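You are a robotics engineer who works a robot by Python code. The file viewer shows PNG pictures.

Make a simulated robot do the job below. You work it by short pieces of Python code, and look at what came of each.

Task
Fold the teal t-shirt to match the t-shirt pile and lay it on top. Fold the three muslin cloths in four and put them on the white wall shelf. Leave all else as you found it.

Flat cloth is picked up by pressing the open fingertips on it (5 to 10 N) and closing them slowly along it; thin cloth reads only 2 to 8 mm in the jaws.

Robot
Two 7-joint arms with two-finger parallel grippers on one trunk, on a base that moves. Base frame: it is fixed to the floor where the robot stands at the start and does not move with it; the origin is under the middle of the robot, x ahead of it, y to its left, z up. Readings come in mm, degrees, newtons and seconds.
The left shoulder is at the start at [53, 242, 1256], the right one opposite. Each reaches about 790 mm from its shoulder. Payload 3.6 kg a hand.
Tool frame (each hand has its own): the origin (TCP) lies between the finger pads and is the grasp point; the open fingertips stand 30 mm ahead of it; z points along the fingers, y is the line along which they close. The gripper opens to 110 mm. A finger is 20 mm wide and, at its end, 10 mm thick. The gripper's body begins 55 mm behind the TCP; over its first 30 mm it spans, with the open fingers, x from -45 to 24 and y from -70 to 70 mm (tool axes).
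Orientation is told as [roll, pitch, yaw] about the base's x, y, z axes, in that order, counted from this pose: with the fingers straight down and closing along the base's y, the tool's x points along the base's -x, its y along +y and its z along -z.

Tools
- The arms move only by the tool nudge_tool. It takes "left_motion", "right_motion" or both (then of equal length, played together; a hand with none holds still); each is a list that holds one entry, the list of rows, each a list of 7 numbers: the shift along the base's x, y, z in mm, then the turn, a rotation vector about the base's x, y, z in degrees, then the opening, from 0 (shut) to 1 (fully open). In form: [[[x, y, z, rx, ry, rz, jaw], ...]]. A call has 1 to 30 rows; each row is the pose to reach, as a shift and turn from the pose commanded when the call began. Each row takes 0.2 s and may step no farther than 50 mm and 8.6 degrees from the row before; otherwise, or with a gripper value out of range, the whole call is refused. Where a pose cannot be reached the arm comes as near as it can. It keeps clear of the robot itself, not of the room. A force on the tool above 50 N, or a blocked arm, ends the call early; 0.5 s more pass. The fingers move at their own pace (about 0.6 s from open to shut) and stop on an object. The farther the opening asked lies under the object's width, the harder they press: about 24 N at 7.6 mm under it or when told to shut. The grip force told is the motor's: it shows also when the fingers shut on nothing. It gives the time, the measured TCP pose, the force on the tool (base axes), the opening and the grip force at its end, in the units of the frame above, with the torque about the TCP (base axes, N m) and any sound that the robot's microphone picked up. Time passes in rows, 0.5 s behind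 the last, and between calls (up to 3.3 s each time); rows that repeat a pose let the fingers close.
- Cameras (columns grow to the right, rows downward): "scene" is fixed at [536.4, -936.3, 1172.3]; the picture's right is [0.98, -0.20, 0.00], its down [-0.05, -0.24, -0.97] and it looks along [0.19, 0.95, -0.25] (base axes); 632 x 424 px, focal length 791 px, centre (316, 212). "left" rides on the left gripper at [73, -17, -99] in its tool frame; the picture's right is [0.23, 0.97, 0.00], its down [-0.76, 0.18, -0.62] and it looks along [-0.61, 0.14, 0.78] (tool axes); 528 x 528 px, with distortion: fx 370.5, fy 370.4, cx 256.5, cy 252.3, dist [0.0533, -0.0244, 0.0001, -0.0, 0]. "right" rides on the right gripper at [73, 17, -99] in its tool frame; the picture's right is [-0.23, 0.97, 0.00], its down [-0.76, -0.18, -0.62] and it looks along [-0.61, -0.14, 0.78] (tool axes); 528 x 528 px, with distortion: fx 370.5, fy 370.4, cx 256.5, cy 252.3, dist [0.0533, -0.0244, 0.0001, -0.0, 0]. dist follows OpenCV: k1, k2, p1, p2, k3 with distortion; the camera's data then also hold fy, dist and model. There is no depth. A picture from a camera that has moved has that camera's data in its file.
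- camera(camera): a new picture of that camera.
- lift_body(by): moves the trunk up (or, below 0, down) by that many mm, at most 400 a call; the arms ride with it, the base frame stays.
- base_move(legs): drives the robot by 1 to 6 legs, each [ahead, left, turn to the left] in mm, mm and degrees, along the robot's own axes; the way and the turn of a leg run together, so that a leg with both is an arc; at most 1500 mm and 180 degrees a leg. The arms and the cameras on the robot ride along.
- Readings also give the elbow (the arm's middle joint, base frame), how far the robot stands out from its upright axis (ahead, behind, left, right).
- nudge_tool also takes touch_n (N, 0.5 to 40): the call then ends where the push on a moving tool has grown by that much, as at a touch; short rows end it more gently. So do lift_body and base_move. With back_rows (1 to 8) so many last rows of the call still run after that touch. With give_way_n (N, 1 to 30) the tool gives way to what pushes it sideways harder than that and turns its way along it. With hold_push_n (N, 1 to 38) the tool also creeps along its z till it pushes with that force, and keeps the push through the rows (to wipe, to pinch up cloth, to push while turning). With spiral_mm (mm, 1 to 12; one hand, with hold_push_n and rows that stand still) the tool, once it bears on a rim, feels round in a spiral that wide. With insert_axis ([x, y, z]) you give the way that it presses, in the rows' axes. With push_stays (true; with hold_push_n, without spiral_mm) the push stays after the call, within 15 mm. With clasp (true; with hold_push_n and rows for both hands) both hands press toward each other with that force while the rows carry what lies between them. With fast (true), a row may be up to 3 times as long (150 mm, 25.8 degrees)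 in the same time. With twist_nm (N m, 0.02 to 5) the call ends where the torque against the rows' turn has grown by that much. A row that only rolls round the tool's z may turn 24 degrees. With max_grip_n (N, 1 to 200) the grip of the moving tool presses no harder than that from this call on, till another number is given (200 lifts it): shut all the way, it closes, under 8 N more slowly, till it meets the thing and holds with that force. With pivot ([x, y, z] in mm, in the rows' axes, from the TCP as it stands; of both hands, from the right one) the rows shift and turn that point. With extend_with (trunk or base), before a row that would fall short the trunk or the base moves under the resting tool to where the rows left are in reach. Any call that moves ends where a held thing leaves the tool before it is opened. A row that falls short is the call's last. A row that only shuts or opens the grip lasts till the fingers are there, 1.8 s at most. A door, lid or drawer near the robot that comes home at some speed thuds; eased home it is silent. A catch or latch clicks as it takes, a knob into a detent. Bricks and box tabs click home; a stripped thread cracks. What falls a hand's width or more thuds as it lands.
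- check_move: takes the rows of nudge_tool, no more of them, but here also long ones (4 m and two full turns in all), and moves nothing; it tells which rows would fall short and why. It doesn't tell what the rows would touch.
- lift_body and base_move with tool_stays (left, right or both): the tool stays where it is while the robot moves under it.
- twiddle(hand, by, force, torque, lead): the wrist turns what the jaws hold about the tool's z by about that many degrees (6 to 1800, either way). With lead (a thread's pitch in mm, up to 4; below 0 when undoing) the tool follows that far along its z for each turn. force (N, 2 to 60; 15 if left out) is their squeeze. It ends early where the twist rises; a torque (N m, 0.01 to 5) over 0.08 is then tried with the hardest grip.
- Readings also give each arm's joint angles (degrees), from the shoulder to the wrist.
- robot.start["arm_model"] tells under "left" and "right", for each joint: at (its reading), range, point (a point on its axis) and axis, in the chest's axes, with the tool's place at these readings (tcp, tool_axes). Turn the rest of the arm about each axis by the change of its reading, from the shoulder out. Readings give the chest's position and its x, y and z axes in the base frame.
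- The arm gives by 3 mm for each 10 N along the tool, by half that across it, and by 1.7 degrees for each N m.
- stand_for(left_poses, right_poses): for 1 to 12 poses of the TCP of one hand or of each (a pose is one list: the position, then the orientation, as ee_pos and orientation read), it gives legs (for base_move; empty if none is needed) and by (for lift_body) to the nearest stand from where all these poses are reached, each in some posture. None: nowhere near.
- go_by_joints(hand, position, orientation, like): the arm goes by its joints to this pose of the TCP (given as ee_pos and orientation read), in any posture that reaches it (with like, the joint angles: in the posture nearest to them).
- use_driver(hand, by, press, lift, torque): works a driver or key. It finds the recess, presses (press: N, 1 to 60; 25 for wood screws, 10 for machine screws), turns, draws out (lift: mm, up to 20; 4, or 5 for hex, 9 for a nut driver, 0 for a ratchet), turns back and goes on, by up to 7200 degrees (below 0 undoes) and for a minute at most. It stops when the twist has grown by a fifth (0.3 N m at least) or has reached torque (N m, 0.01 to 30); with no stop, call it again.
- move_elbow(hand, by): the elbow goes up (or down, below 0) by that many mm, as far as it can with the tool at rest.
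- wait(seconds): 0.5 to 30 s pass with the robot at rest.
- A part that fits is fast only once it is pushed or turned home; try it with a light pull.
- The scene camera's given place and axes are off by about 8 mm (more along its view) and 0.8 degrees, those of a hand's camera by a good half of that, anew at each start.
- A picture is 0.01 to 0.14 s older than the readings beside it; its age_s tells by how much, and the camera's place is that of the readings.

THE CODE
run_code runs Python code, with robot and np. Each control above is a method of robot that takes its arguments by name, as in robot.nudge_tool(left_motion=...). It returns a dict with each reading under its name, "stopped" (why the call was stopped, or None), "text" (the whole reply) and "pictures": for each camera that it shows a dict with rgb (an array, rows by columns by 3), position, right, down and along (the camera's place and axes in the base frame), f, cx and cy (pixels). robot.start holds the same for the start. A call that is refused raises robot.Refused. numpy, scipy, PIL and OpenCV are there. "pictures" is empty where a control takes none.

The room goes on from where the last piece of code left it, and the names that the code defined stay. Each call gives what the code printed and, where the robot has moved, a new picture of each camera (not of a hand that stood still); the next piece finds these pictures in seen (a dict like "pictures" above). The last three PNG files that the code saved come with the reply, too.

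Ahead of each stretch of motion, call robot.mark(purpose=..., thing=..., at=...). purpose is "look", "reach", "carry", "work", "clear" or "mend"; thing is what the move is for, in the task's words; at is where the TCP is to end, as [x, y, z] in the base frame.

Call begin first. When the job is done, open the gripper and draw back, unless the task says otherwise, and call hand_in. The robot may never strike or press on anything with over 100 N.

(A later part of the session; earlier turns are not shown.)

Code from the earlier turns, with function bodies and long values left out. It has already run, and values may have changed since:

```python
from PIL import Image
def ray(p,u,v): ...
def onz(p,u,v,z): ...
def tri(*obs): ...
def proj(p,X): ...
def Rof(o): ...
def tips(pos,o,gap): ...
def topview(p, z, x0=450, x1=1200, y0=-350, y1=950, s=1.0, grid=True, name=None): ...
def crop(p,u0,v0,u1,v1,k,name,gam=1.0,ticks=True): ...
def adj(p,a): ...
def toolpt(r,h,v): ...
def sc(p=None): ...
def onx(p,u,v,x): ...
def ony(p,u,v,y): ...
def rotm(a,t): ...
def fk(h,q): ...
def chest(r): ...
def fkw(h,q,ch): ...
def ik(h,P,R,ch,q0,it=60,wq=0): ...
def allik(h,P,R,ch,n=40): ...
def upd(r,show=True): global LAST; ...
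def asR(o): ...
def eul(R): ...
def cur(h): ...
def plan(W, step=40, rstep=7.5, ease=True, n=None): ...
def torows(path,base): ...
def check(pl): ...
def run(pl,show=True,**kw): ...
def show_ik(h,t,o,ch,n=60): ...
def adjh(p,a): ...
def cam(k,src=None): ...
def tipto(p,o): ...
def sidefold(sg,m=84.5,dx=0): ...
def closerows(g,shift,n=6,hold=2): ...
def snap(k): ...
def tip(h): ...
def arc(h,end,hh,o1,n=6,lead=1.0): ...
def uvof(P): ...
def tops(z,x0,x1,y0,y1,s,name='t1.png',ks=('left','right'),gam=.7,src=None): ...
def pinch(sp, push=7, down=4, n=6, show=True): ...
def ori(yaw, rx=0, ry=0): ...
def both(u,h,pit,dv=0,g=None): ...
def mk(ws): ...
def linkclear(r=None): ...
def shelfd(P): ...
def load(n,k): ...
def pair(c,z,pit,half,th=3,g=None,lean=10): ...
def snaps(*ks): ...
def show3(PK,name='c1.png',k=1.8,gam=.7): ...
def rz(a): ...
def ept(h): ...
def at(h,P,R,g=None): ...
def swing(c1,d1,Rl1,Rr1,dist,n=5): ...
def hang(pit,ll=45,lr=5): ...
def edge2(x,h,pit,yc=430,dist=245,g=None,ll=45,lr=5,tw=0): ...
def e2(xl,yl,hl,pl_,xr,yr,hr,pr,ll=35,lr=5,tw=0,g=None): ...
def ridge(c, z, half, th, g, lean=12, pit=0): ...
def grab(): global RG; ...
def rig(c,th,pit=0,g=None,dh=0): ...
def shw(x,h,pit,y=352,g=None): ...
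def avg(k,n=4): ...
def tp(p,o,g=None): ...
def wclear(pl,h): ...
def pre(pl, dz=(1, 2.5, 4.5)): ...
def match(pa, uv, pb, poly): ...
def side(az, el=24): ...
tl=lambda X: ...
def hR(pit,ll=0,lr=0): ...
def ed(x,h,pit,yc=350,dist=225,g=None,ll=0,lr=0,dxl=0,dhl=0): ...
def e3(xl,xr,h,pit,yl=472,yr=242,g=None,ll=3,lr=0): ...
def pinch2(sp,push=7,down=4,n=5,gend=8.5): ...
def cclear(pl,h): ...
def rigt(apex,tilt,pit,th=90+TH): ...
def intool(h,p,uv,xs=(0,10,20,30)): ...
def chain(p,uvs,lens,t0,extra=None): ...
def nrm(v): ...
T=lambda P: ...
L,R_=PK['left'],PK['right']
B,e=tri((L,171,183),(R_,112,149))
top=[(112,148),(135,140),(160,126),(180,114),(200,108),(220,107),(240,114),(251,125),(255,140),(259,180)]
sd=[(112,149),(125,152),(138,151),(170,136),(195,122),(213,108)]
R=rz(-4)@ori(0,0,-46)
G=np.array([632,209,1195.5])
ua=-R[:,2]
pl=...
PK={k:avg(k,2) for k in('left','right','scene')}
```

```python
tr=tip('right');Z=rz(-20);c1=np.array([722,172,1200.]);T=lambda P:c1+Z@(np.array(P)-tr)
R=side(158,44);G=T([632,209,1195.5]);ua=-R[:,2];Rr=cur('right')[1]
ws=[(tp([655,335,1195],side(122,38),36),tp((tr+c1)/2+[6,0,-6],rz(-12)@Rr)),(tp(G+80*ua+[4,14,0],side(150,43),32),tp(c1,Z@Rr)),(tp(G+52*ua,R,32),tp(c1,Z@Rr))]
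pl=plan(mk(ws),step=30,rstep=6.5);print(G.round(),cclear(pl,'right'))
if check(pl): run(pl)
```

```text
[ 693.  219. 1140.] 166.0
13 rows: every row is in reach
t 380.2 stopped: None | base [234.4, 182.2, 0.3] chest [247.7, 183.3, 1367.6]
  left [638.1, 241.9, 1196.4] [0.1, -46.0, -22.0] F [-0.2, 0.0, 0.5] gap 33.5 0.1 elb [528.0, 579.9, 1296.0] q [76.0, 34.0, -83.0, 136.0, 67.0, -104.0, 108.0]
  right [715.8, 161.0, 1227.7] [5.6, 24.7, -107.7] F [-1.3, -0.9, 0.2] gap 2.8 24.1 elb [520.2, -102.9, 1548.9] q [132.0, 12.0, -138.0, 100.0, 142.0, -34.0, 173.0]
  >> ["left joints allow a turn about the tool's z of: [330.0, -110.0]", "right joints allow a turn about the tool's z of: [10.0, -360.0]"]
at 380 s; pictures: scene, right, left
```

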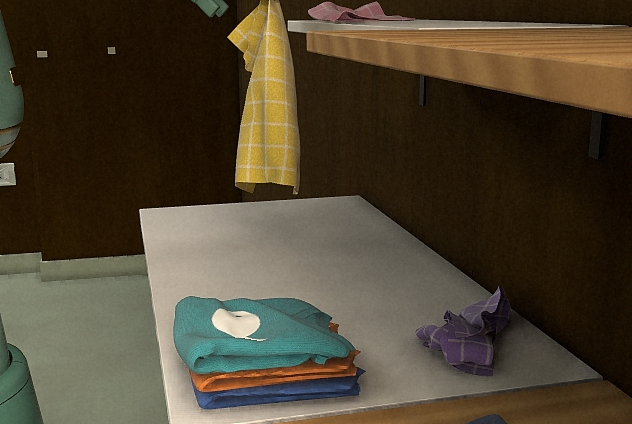

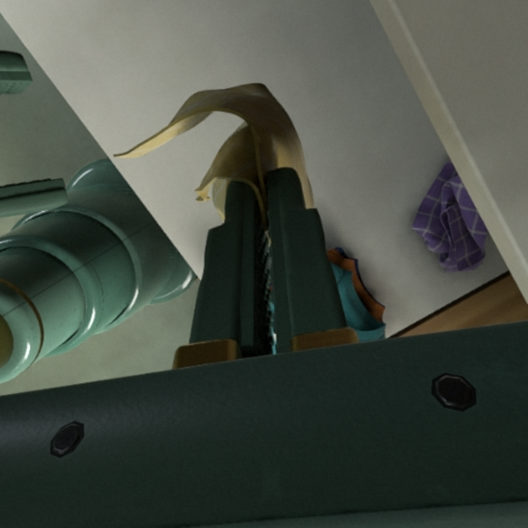

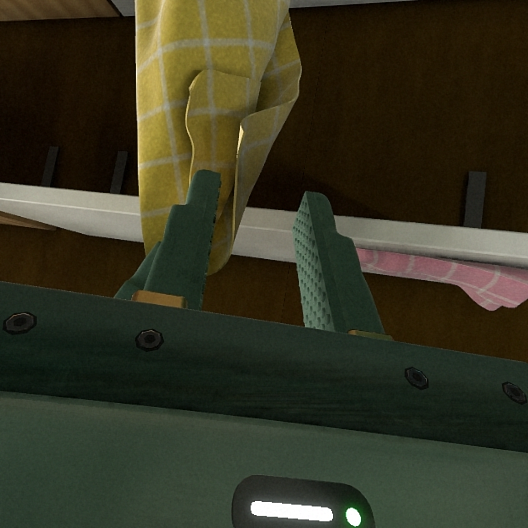

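```python
PK={k:avg(k,3) for k in('left','right','scene')}
im=np.hstack([crop(PK['left'],180,40,320,280,4,None,.7),crop(PK['right'],0,40,280,280,4,None,.8)]);Image.fromarray(im).save('c1.png');crop(PK['scene'],210,0,290,80,9,'s1.png',.7);
```

```text
at 381 s; pictures: c1.png, s1.png
```

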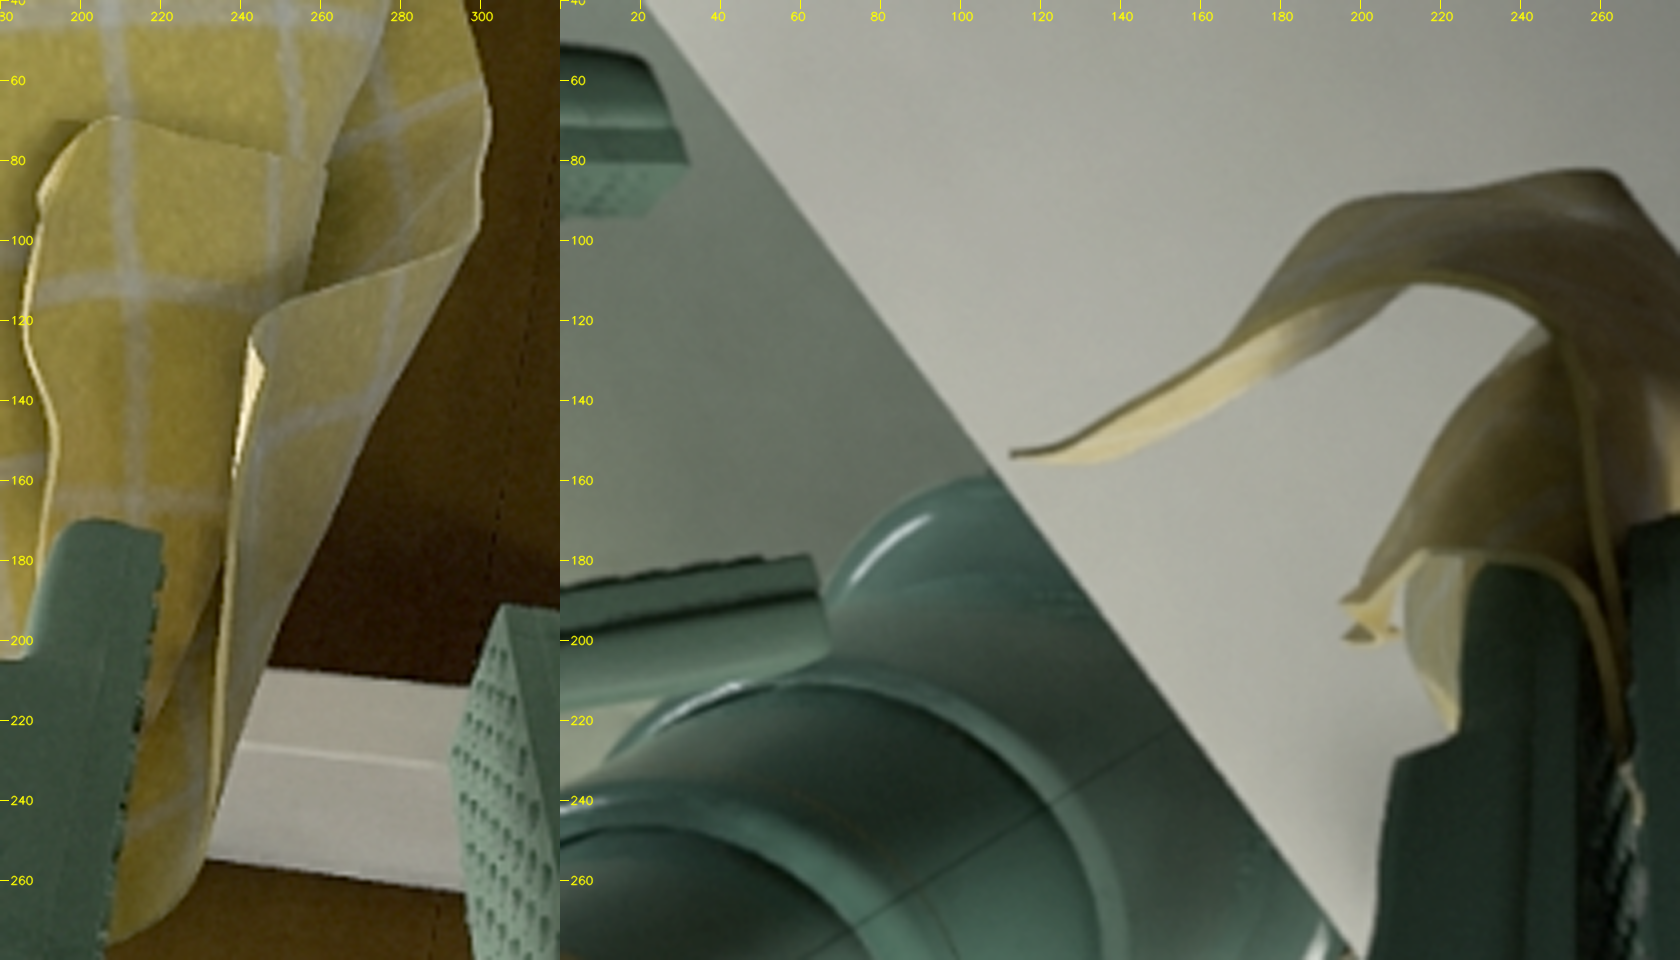

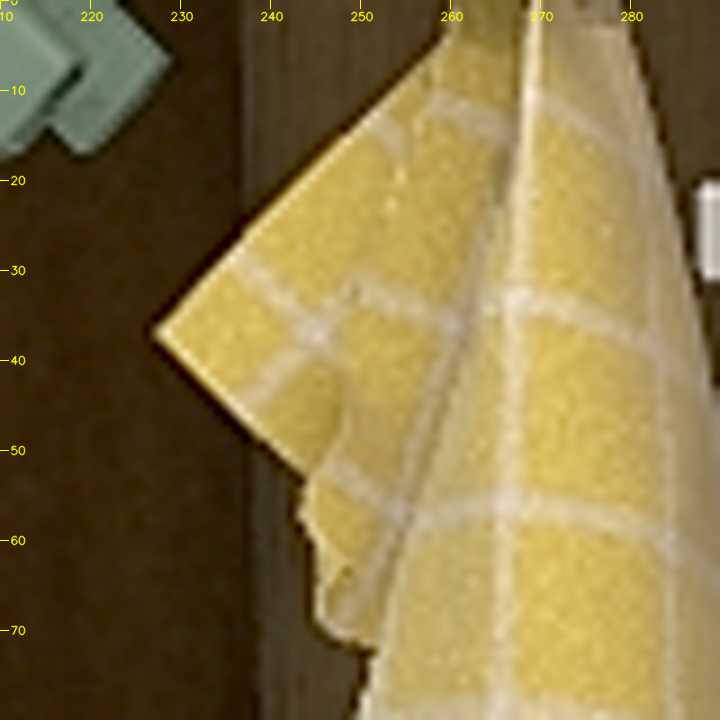

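```python
L,R_,S=PK['left'],PK['right'],PK['scene'];p,Rl,_=cur('left');tl=lambda X:(Rl.T@(np.array(X)-tip('left'))).round(1)
for o in[[(R_,112,153.5),(S,227,37)],[(L,245,134),(S,227,37)],[(L,245,134),(R_,112,153.5)]]:
    X,e=tri(*o);print(X,e,tl(X))
print(proj(L,[tri((R_,112,153.5),(S,227,37))[0]]))
ed_l=[(245,134),(240,155),(237,180),(234,210),(233,240)]
for uv in[(236,27.5),(251,13)]:X,e=match(S,uv,L,ed_l) if False else (ony(S,*uv,220),0);print(X.round(),tl(X))
```

```text
[ 665.8  224.7 1143.1] [0.6, 0.6] [16.  -5.7 30.1]
[ 666.   221.1 1143.1] [0.1, 0.1] [15.  -8.9 31.2]
[ 664.9  223.2 1144. ] [1.6, 1.6] [15.6 -7.4 29.3]
[[252.5546875  134.06393637]]
[ 679.  220. 1156.] [-3.1 -5.1 31.2]
[ 701.  220. 1176.] [-31.6   3.2  32. ]
at 381 s; pictures: none, as the robot has not moved
```

```python
t1=p+Rl@[1.5,-6,47.5]
run({'left':[(p+Rl@[.5,-4,14],Rl,32),(p+Rl@[1,-6.5,32],Rl,30),(p+Rl@[1.5,-6,44],Rl,28),(t1,Rl,26),(t1,Rl,0)]},max_grip_n=20)
PK={k:avg(k,2) for k in('left','right','scene')};show3(PK,'c1.png',1.8,.6)
```

```text
t 383.0 stopped: None | base [234.4, 182.2, 0.3] chest [247.7, 183.4, 1367.6]
  left [666.5, 224.0, 1162.0] [0.1, -45.7, -22.0] F [-0.2, 0.2, 0.2] gap 2.0 23.6 elb [531.1, 563.1, 1272.8] q [72.0, 31.0, -85.0, 127.0, 60.0, -98.0, 103.0]
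  right [715.8, 161.0, 1227.7] [5.6, 24.7, -107.8] F [-1.4, -0.9, 0.0] gap 2.8 24.1 elb [520.2, -102.9, 1548.9] q [132.0, 12.0, -138.0, 100.0, 142.0, -34.0, 173.0]
  >> ["left joints allow a turn about the tool's z of: [320.0, -120.0]"]
at 383 s; pictures: scene, left, c1.png
```

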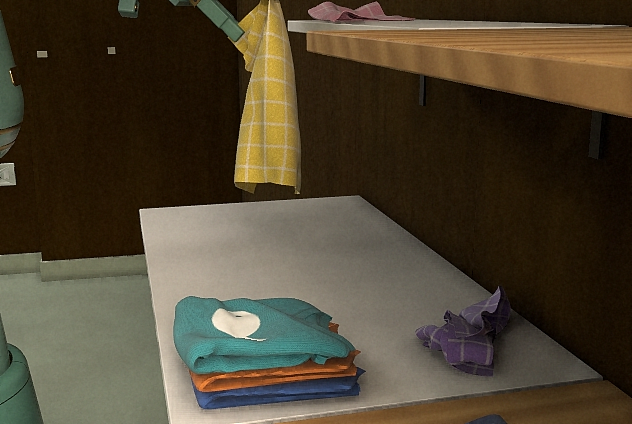

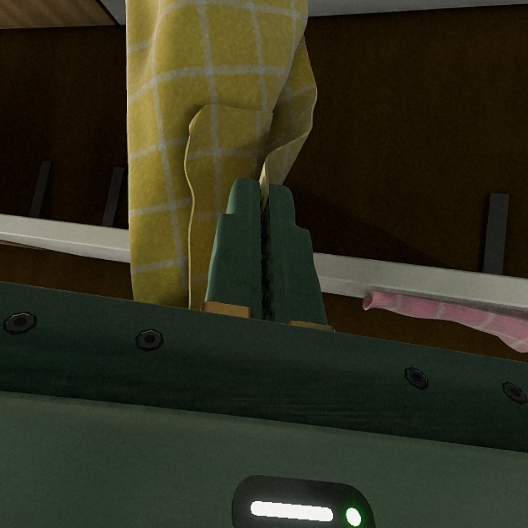

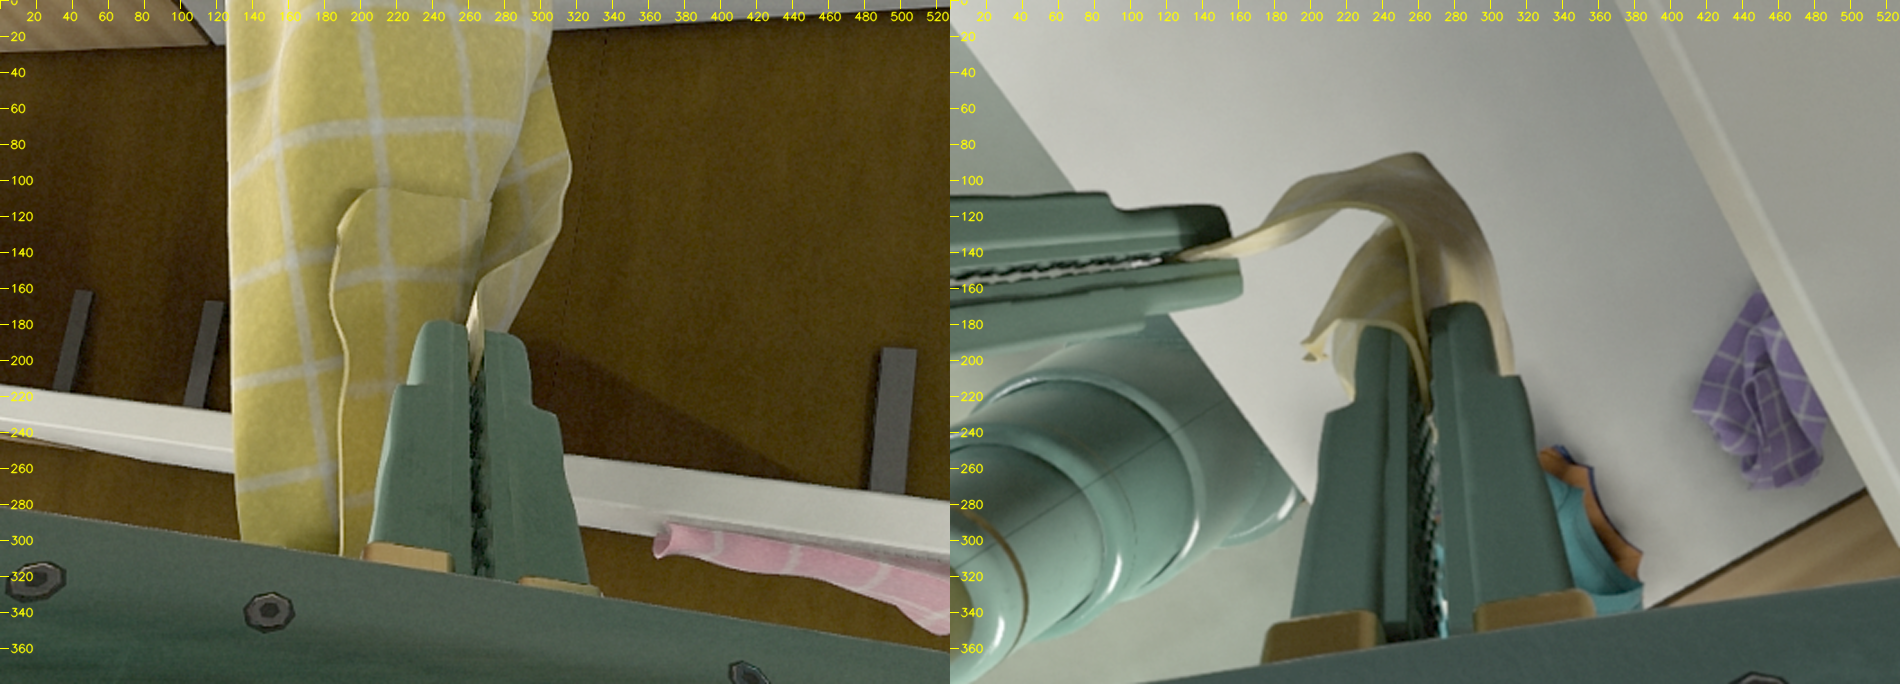

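```python
def sideR(az,el=24):
    # right hand: fingers point against a flap that sticks out toward azimuth az, camera below
    return rz(az+90)@ori(90,90-el,0)
p,R,_=cur('right');run({'right':[(p+[0,0,1],R,16),(p-6*R[:,2],R,30)]},False)
ws=[(tp([682,228,1150],ori(-28,0,-38)),tp([715,135,1235],ori(-85,25,-5),36)),
    (tp([680,250,1175],ori(-40,4,-28)),tp([700,95,1215],ori(-30,28,-12),36)),
    (tp([680,280,1195],ori(-52,8,-20)),tp([688,70,1140],ori(30,38,-10),36)),
    (tp([680,300,1205],ori(-60,10,-16)),tp([680,70,1040],sideR(-90,38),36))]
pl=plan(mk(ws),step=32,rstep=8);print(cclear(pl,'right'),wclear(pl,'right'))
if check(pl): run(pl)
PK=snaps('left','right','scene');show3(PK,'c1.png',1.8,.6)
crop(PK['scene'],150,0,330,260,4,'s1.png',.7);
```

```text
134.0 67.0
27 rows: right hand would fall short: row 25 (row 25: joint 7 at its end (1 is at the shoulder); short by 9.0 mm and 197.0 degrees; another posture of the arm reaches the last pose; with extend_with the robot looks for a place from which the rows are in reach)
at 385 s; pictures: scene, right, c1.png, s1.png
```

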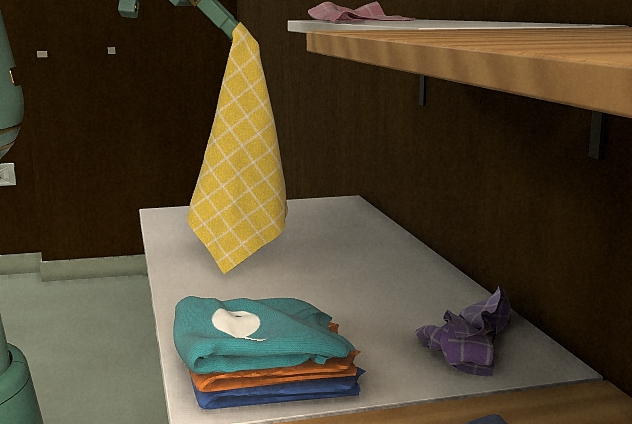

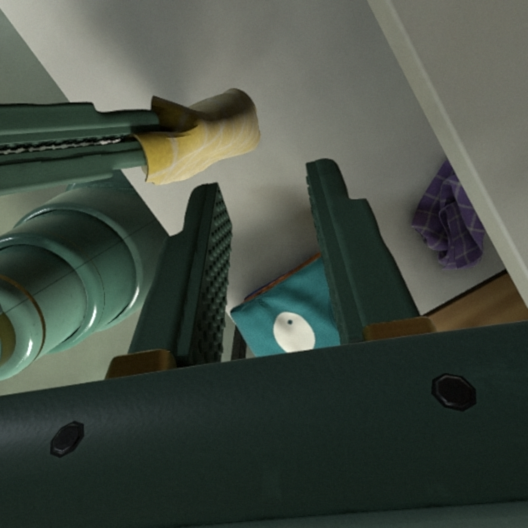

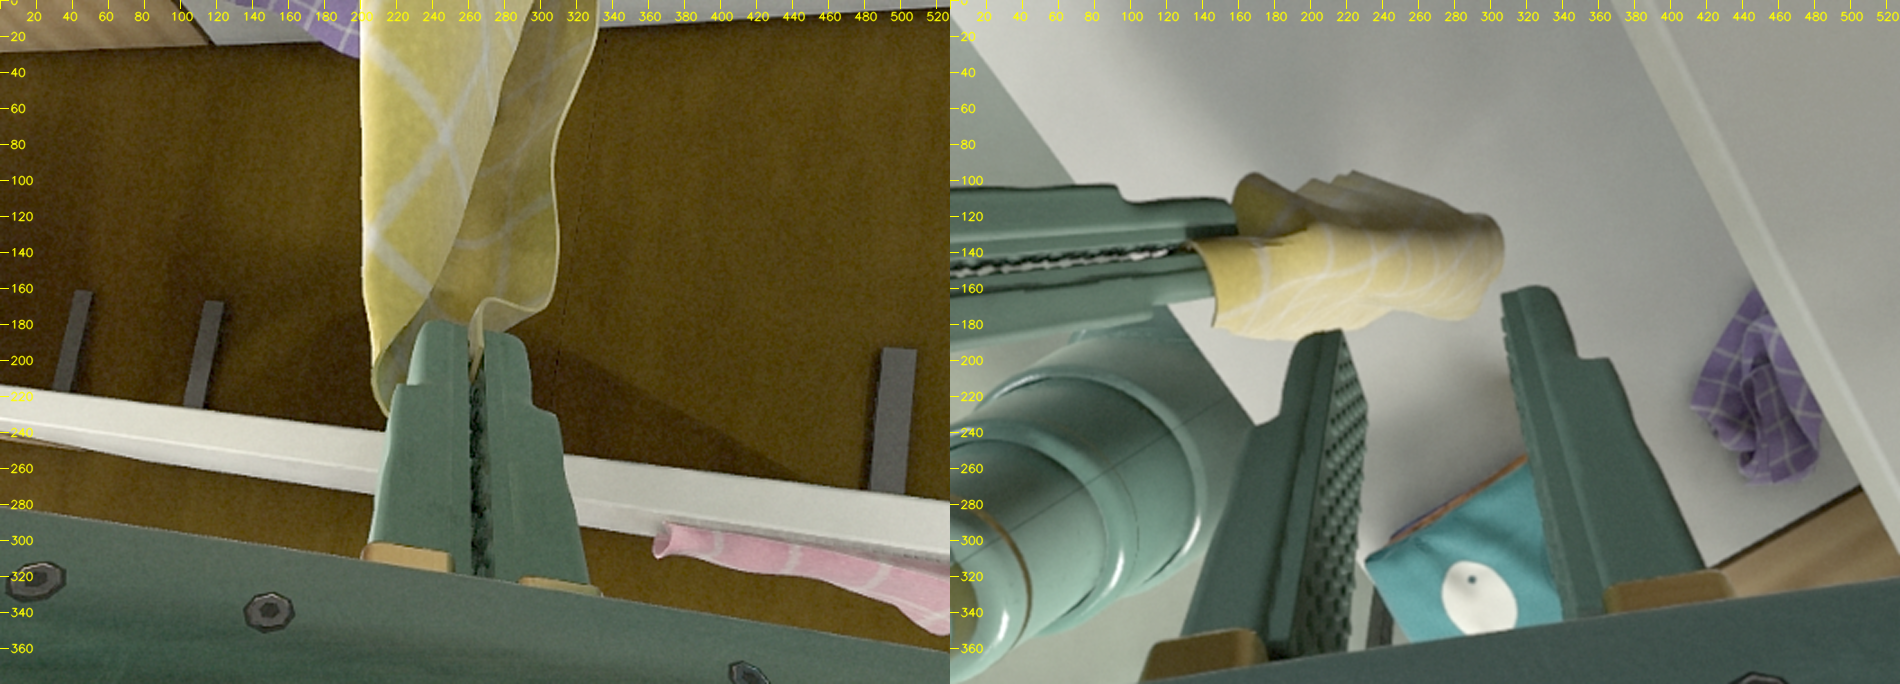

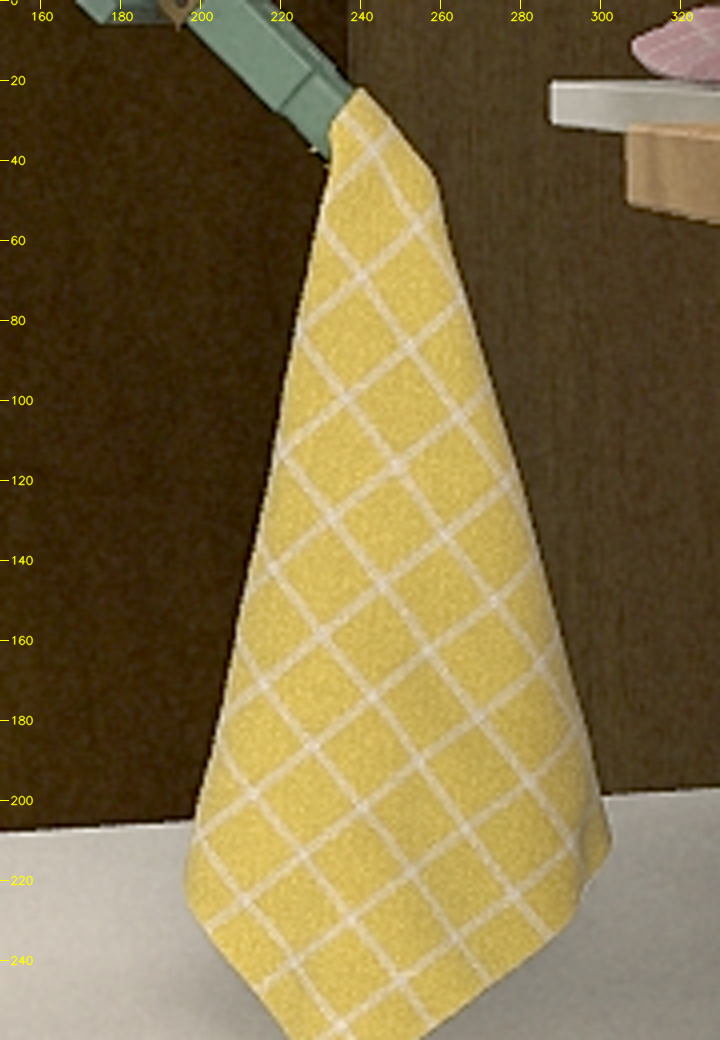

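```python
def run2(pl,show=True,k=2,**kw):
    n=len(next(iter(pl.values())));cuts=np.linspace(0,n,k+1).round().astype(int)
    for a,b in zip(cuts,cuts[1:]):
        q={h:v[a:b] for h,v in pl.items()}
        if not check(q): return False
        r=run(q,show and b==n,**kw)
        if r['stopped']: return False
    return True
ws=[(tp([684,222,1150],ori(-24,0,-38)),tp([715,125,1235],ori(-85,25,-5),36)),
    (tp([682,240,1170],ori(-27,0,-28)),tp([700,85,1215],ori(-30,28,-12),36)),
    (tp([680,265,1188],ori(-30,0,-18)),tp([688,55,1140],ori(30,38,-10),36)),
    (tp([680,280,1195],ori(-32,0,-12)),tp([680,50,1030],sideR(-90,38),36))]
pl=plan(mk(ws),step=32,rstep=8)
run2(pl)
```

```text
14 rows: every row is in reach
13 rows: every row is in reach
t 395.2 stopped: None | base [234.4, 182.2, 0.3] chest [247.4, 183.1, 1365.9]
  left [673.0, 279.8, 1224.7] [6.9, -10.0, -32.7] F [0.0, -0.1, 0.1] gap 2.0 24.5 elb [552.1, 552.2, 1364.0] q [91.0, 29.0, -80.0, 109.0, 121.0, -120.0, 86.0]
  right [679.6, 26.7, 1049.0] [0.0, -52.2, 89.8] F [-1.9, -0.4, 0.9] gap 36.8 0.2 elb [455.1, -284.1, 1253.9] q [60.0, 52.0, -81.0, 92.0, 137.0, -56.0, -61.0]
  >> ["left joints allow a turn about the tool's z of: [280.0, -130.0]", "right joints allow a turn about the tool's z of: [250.0, -130.0]"]
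at 395 s; pictures: scene, right, left
```

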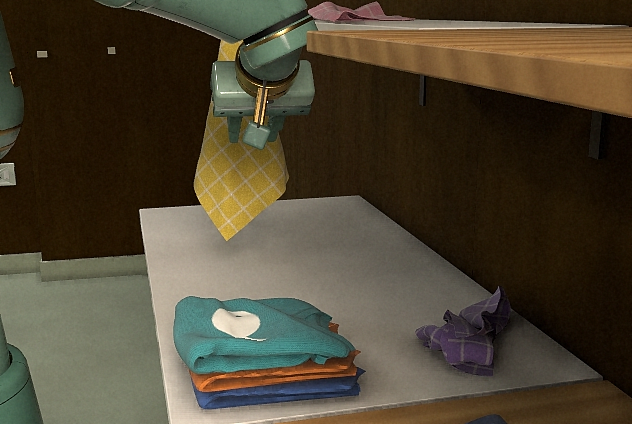

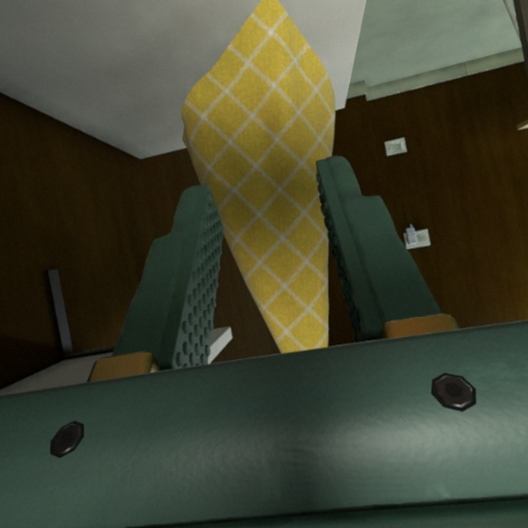

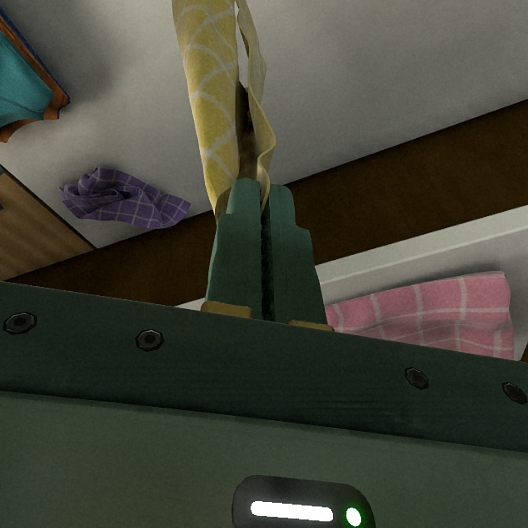

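```python
PK={k:avg(k,2) for k in('left','right','scene')};show3(PK,'c1.png',1.8,.6)
crop(PK['scene'],150,0,330,260,4,'s1.png',.7);
```

```text
at 396 s; pictures: c1.png, s1.png
```

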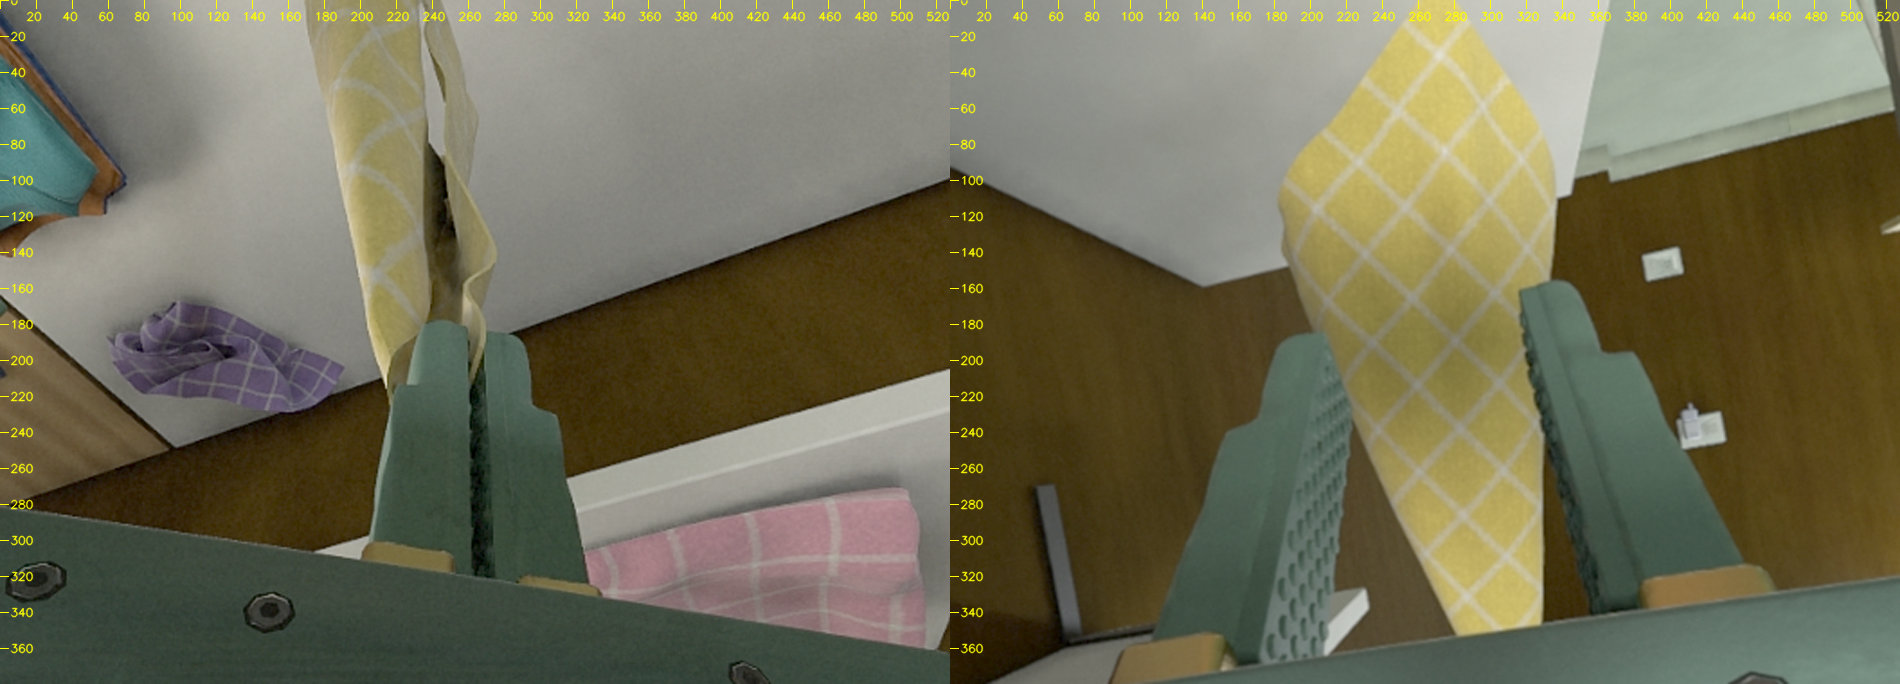

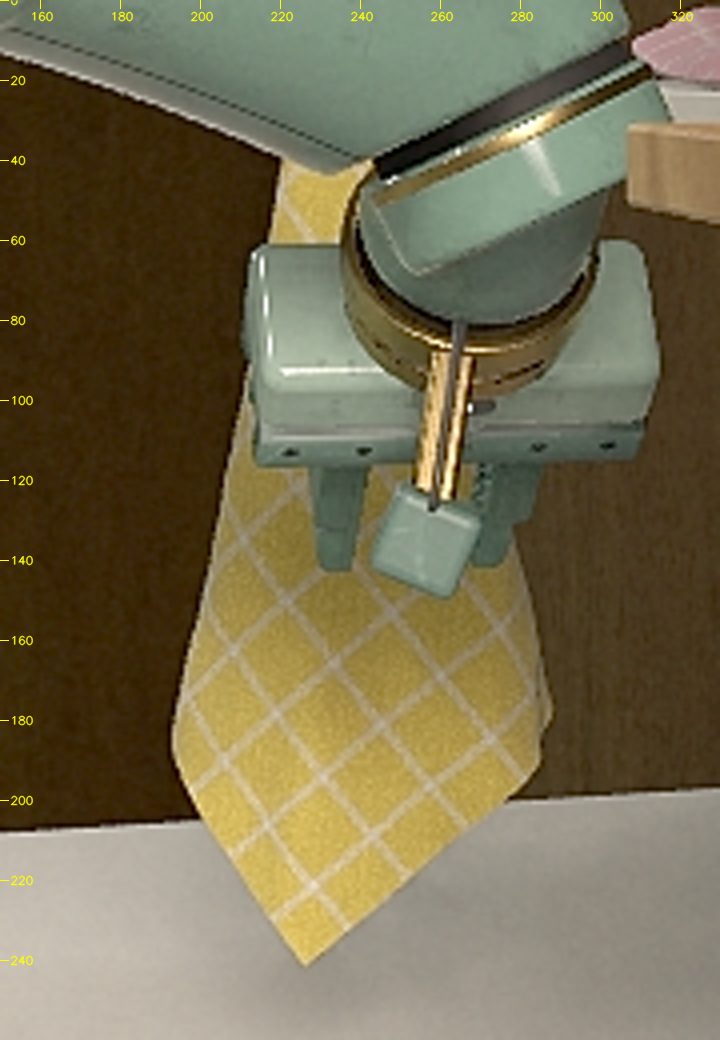

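```python
_shelfd=shelfd
def shelfd(P):
    P=np.atleast_2d(P);lo=np.array([690,-1500,1138]);hi=np.array([1060,-180,1165])
    return np.minimum(_shelfd(P),np.linalg.norm(np.maximum(np.maximum(lo-P,P-hi),0),axis=1))
print(linkclear())
ws=[(tp([680,290,1195],ori(15,-8,-12)),tp([672,90,1005],sideR(-92,34),36)),(tp([680,305,1195],ori(62,-20,-12)),tp([668,115,980],sideR(-96,30),36))]
pl=plan(mk(ws),step=30,rstep=5.5);print(wclear(pl,'right'))
if check(pl): run(pl);print(linkclear())
```

```text
{'left': 124, 'right': 2}
-1.0
20 rows: every row is in reach
t 400.2 stopped: None | base [234.4, 182.2, 0.3] chest [247.7, 183.3, 1367.3]
  left [674.2, 315.0, 1222.3] [-20.3, 11.3, 58.0] F [0.6, -0.7, 0.5] gap 2.0 24.2 elb [500.1, 632.0, 1355.9] q [88.0, 46.0, -79.0, 114.0, 114.0, -90.0, 154.0]
  right [665.8, 89.3, 995.1] [0.1, -59.7, 84.0] F [-2.1, -0.5, 0.7] gap 36.8 0.1 elb [450.9, -253.9, 1203.2] q [48.0, 44.0, -79.0, 89.0, 134.0, -40.0, -70.0]
  >> ["left joints allow a turn about the tool's z of: [360.0, -20.0]", "right joints allow a turn about the tool's z of: [260.0, -120.0]"]
{'left': 117, 'right': 58}
at 400 s; pictures: scene, right, left
```

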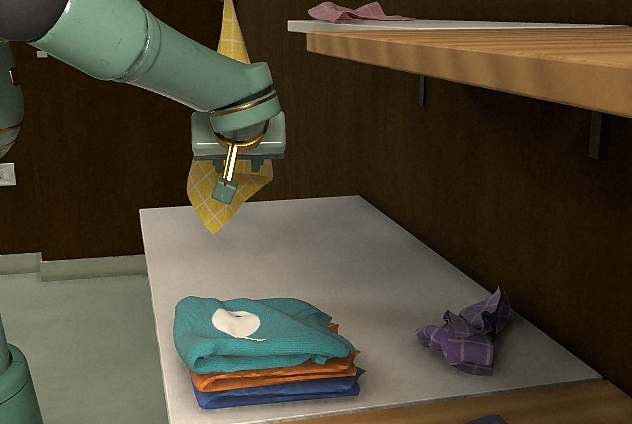

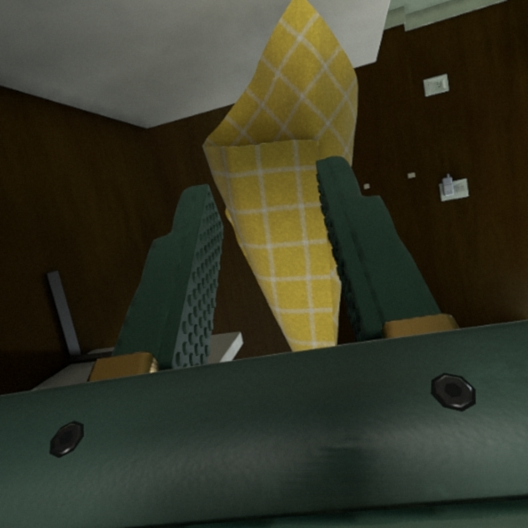

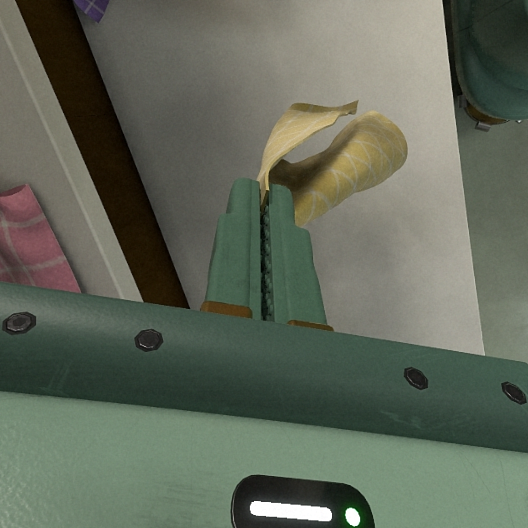

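```python
PK={k:avg(k,2) for k in('left','right','scene')};show3(PK,'c1.png',1.8,.6)
crop(PK['scene'],150,0,330,260,4,'s1.png',.7);
```

```text
at 403 s; pictures: c1.png, s1.png
```

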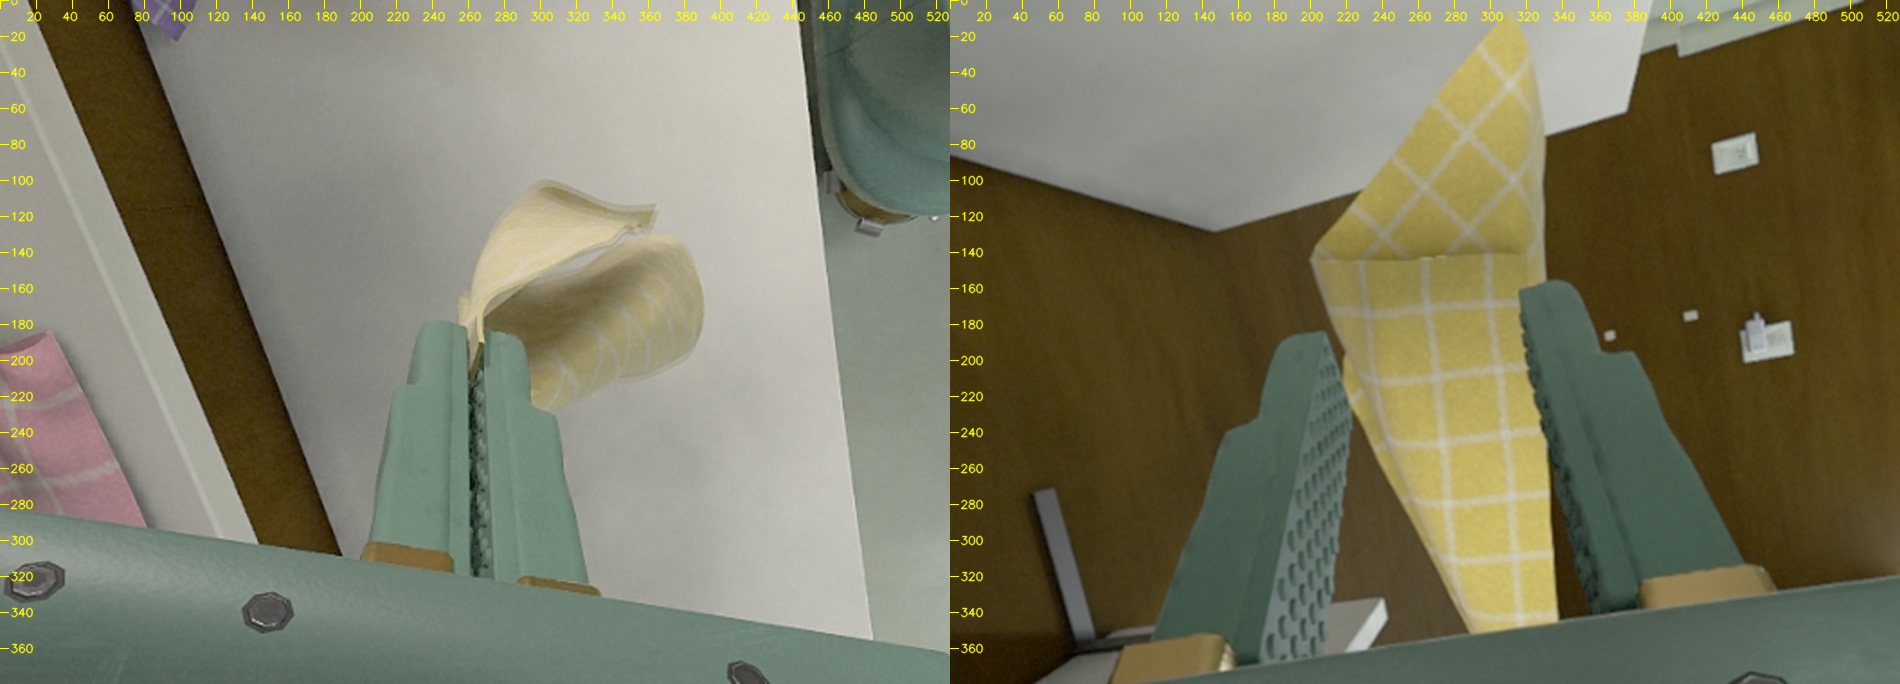

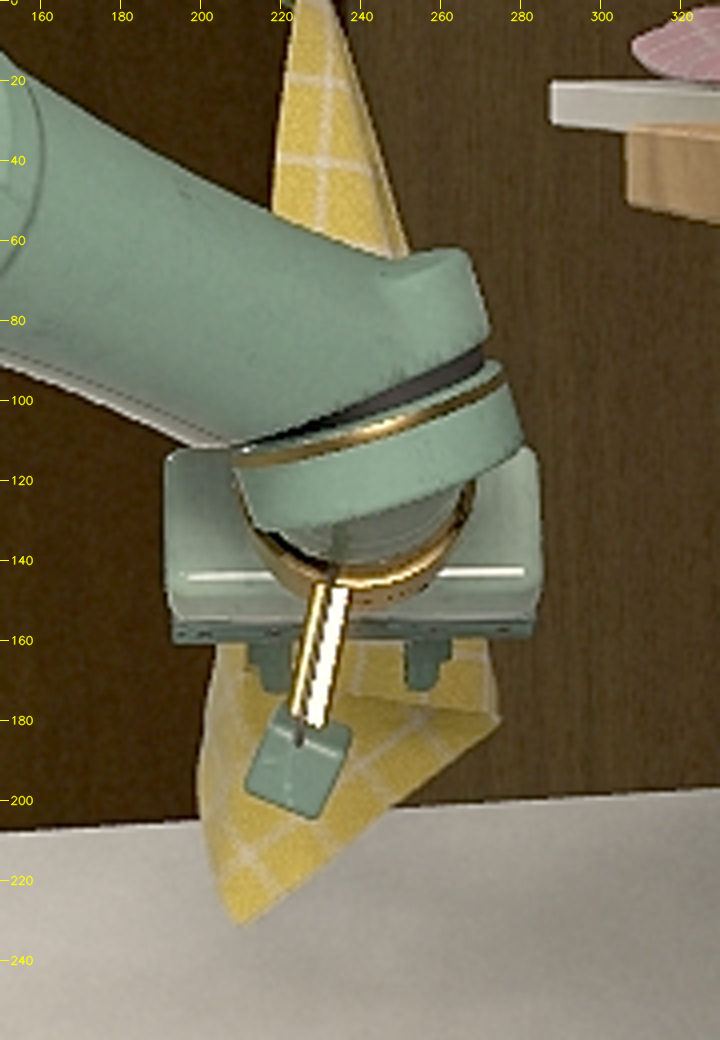

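```python
ims=[]
for i in range(5):
    PK=snaps('left','right')
    ims.append(np.vstack([crop(PK['left'],240,80,420,240,2,None,.8),crop(PK['right'],190,100,370,260,2,None,.8)]))
Image.fromarray(np.hstack(ims)).save('c1.png')
```

```text
at 405 s; pictures: c1.png
```

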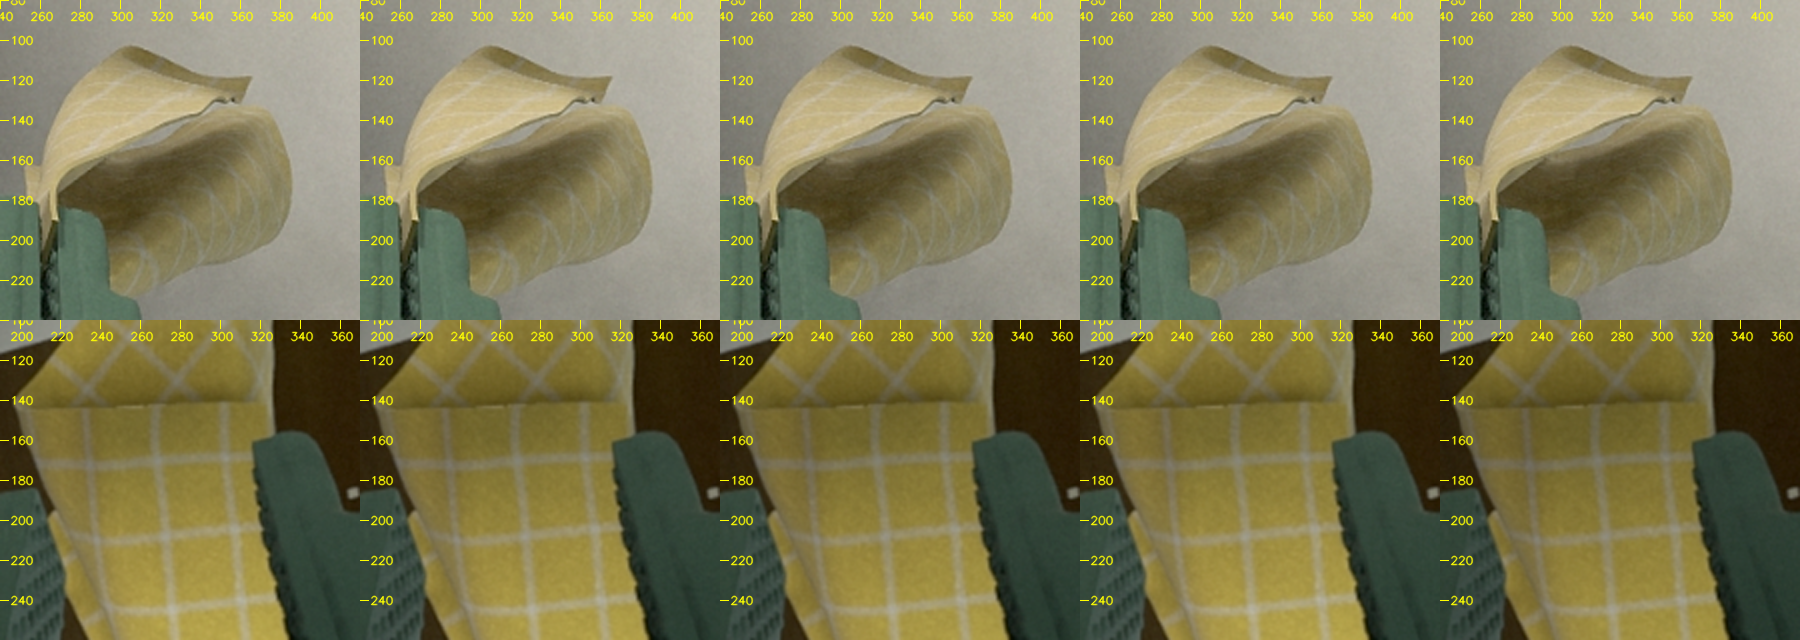

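```python
PK={k:avg(k,3) for k in('left','right','scene')};L,R_=PK['left'],PK['right']
im=np.hstack([crop(L,245,90,400,235,6,None,.9),crop(R_,190,110,345,255,6,None,.9)]);Image.fromarray(im).save('c1.png')
print('C',tri((L,366,118),(R_,322,140)))
CD=[(366,118),(345,119),(330,113),(315,106),(303,103),(290,110)]
for uv in[(302,141),(268,142),(233,143)]:print('CD',match(R_,uv,L,CD))
CB=[(366,118),(361,130),(350,131),(335,138),(310,146),(290,155),(272,166)]
for uv in[(322,168)]:print('CB',match(R_,uv,L,CB))
print(tip('left'))
for uv in[(370,134),(384,160),(385,185),(345,138)]:print('roll',onz(L,*uv,960).round(),onz(L,*uv,925).round())
```

```text
C (array([646.3, 291.8, 942.4]), [4.2, 4.2])
CD (array([666., 285., 941.]), 0.3)
CD (array([689., 268., 938.]), 0.2)
CD (array([716., 265., 933.]), 1.4)
CB (array([654., 299., 963.]), 0.0)
[ 680.10495473  304.80904395 1194.70877088]
roll [640. 306. 960.] [641. 309. 925.]
roll [631. 332. 960.] [632. 337. 925.]
roll [634. 356. 960.] [634. 363. 925.]
roll [663. 304. 960.] [666. 307. 925.]
at 405 s; pictures: c1.png
```

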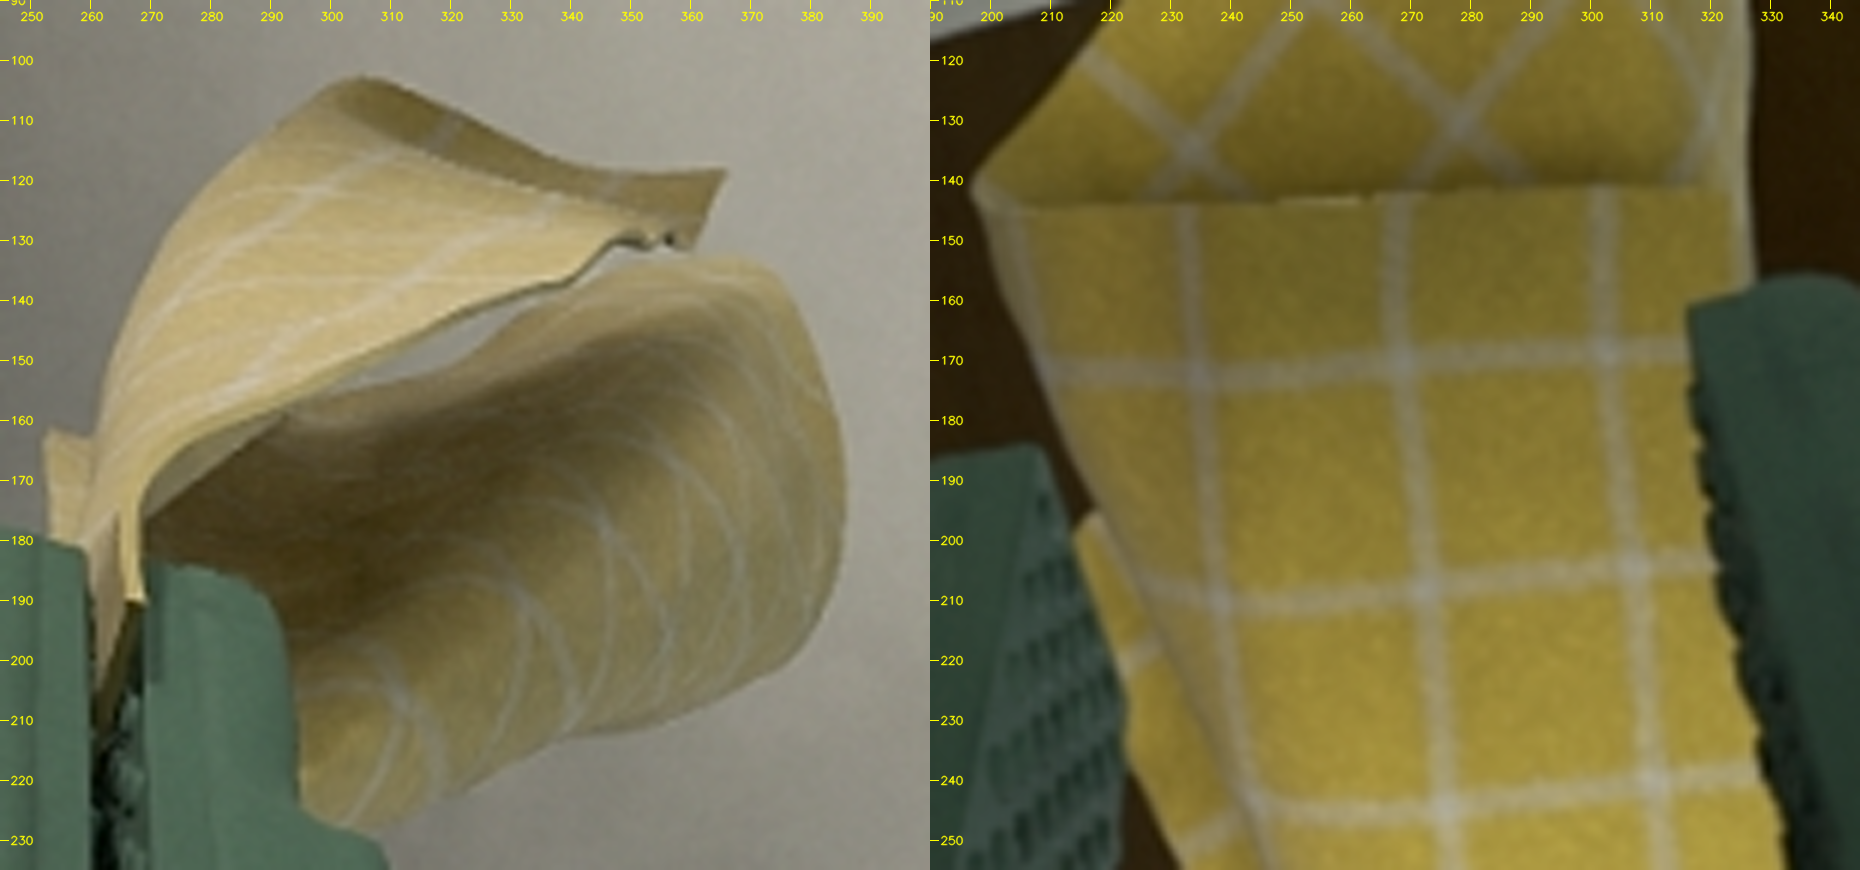

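```python
R=sideR(190,14);robot.mark(purpose='mend',thing='yellow muslin cloth',at=[float(v) for v in tipto([662,286,954],R)])
pl=plan({'right':[tp([630,200,950],sideR(228,22),28),tp([622,268,932],sideR(197,15),24),tp([628,280,930],R,24)]},step=30,rstep=7)
if check(pl): run(pl)
PK={k:avg(k,2) for k in('left','right','scene')};show3(PK,'c1.png',1.8,.7)
```

```text
13 rows: every row is in reach
t 408.8 stopped: None | base [234.4, 182.2, 0.3] chest [248.1, 183.3, 1366.3]
  left [674.3, 315.3, 1222.3] [-20.3, 11.3, 57.9] F [0.4, -0.6, 0.5] gap 2.0 24.6 elb [500.9, 631.8, 1356.1] q [88.0, 46.0, -79.0, 114.0, 114.0, -90.0, 154.0]
  right [600.1, 275.6, 937.1] [0.6, -76.2, 9.5] F [-1.3, -1.9, 0.1] gap 23.8 0.1 elb [420.0, -23.9, 1094.0] q [32.0, -1.0, -102.0, 76.0, 104.0, 96.0, -103.0]
  >> ["right joints allow a turn about the tool's z of: [270.0, -70.0]"]
at 409 s; pictures: scene, right, c1.png
```

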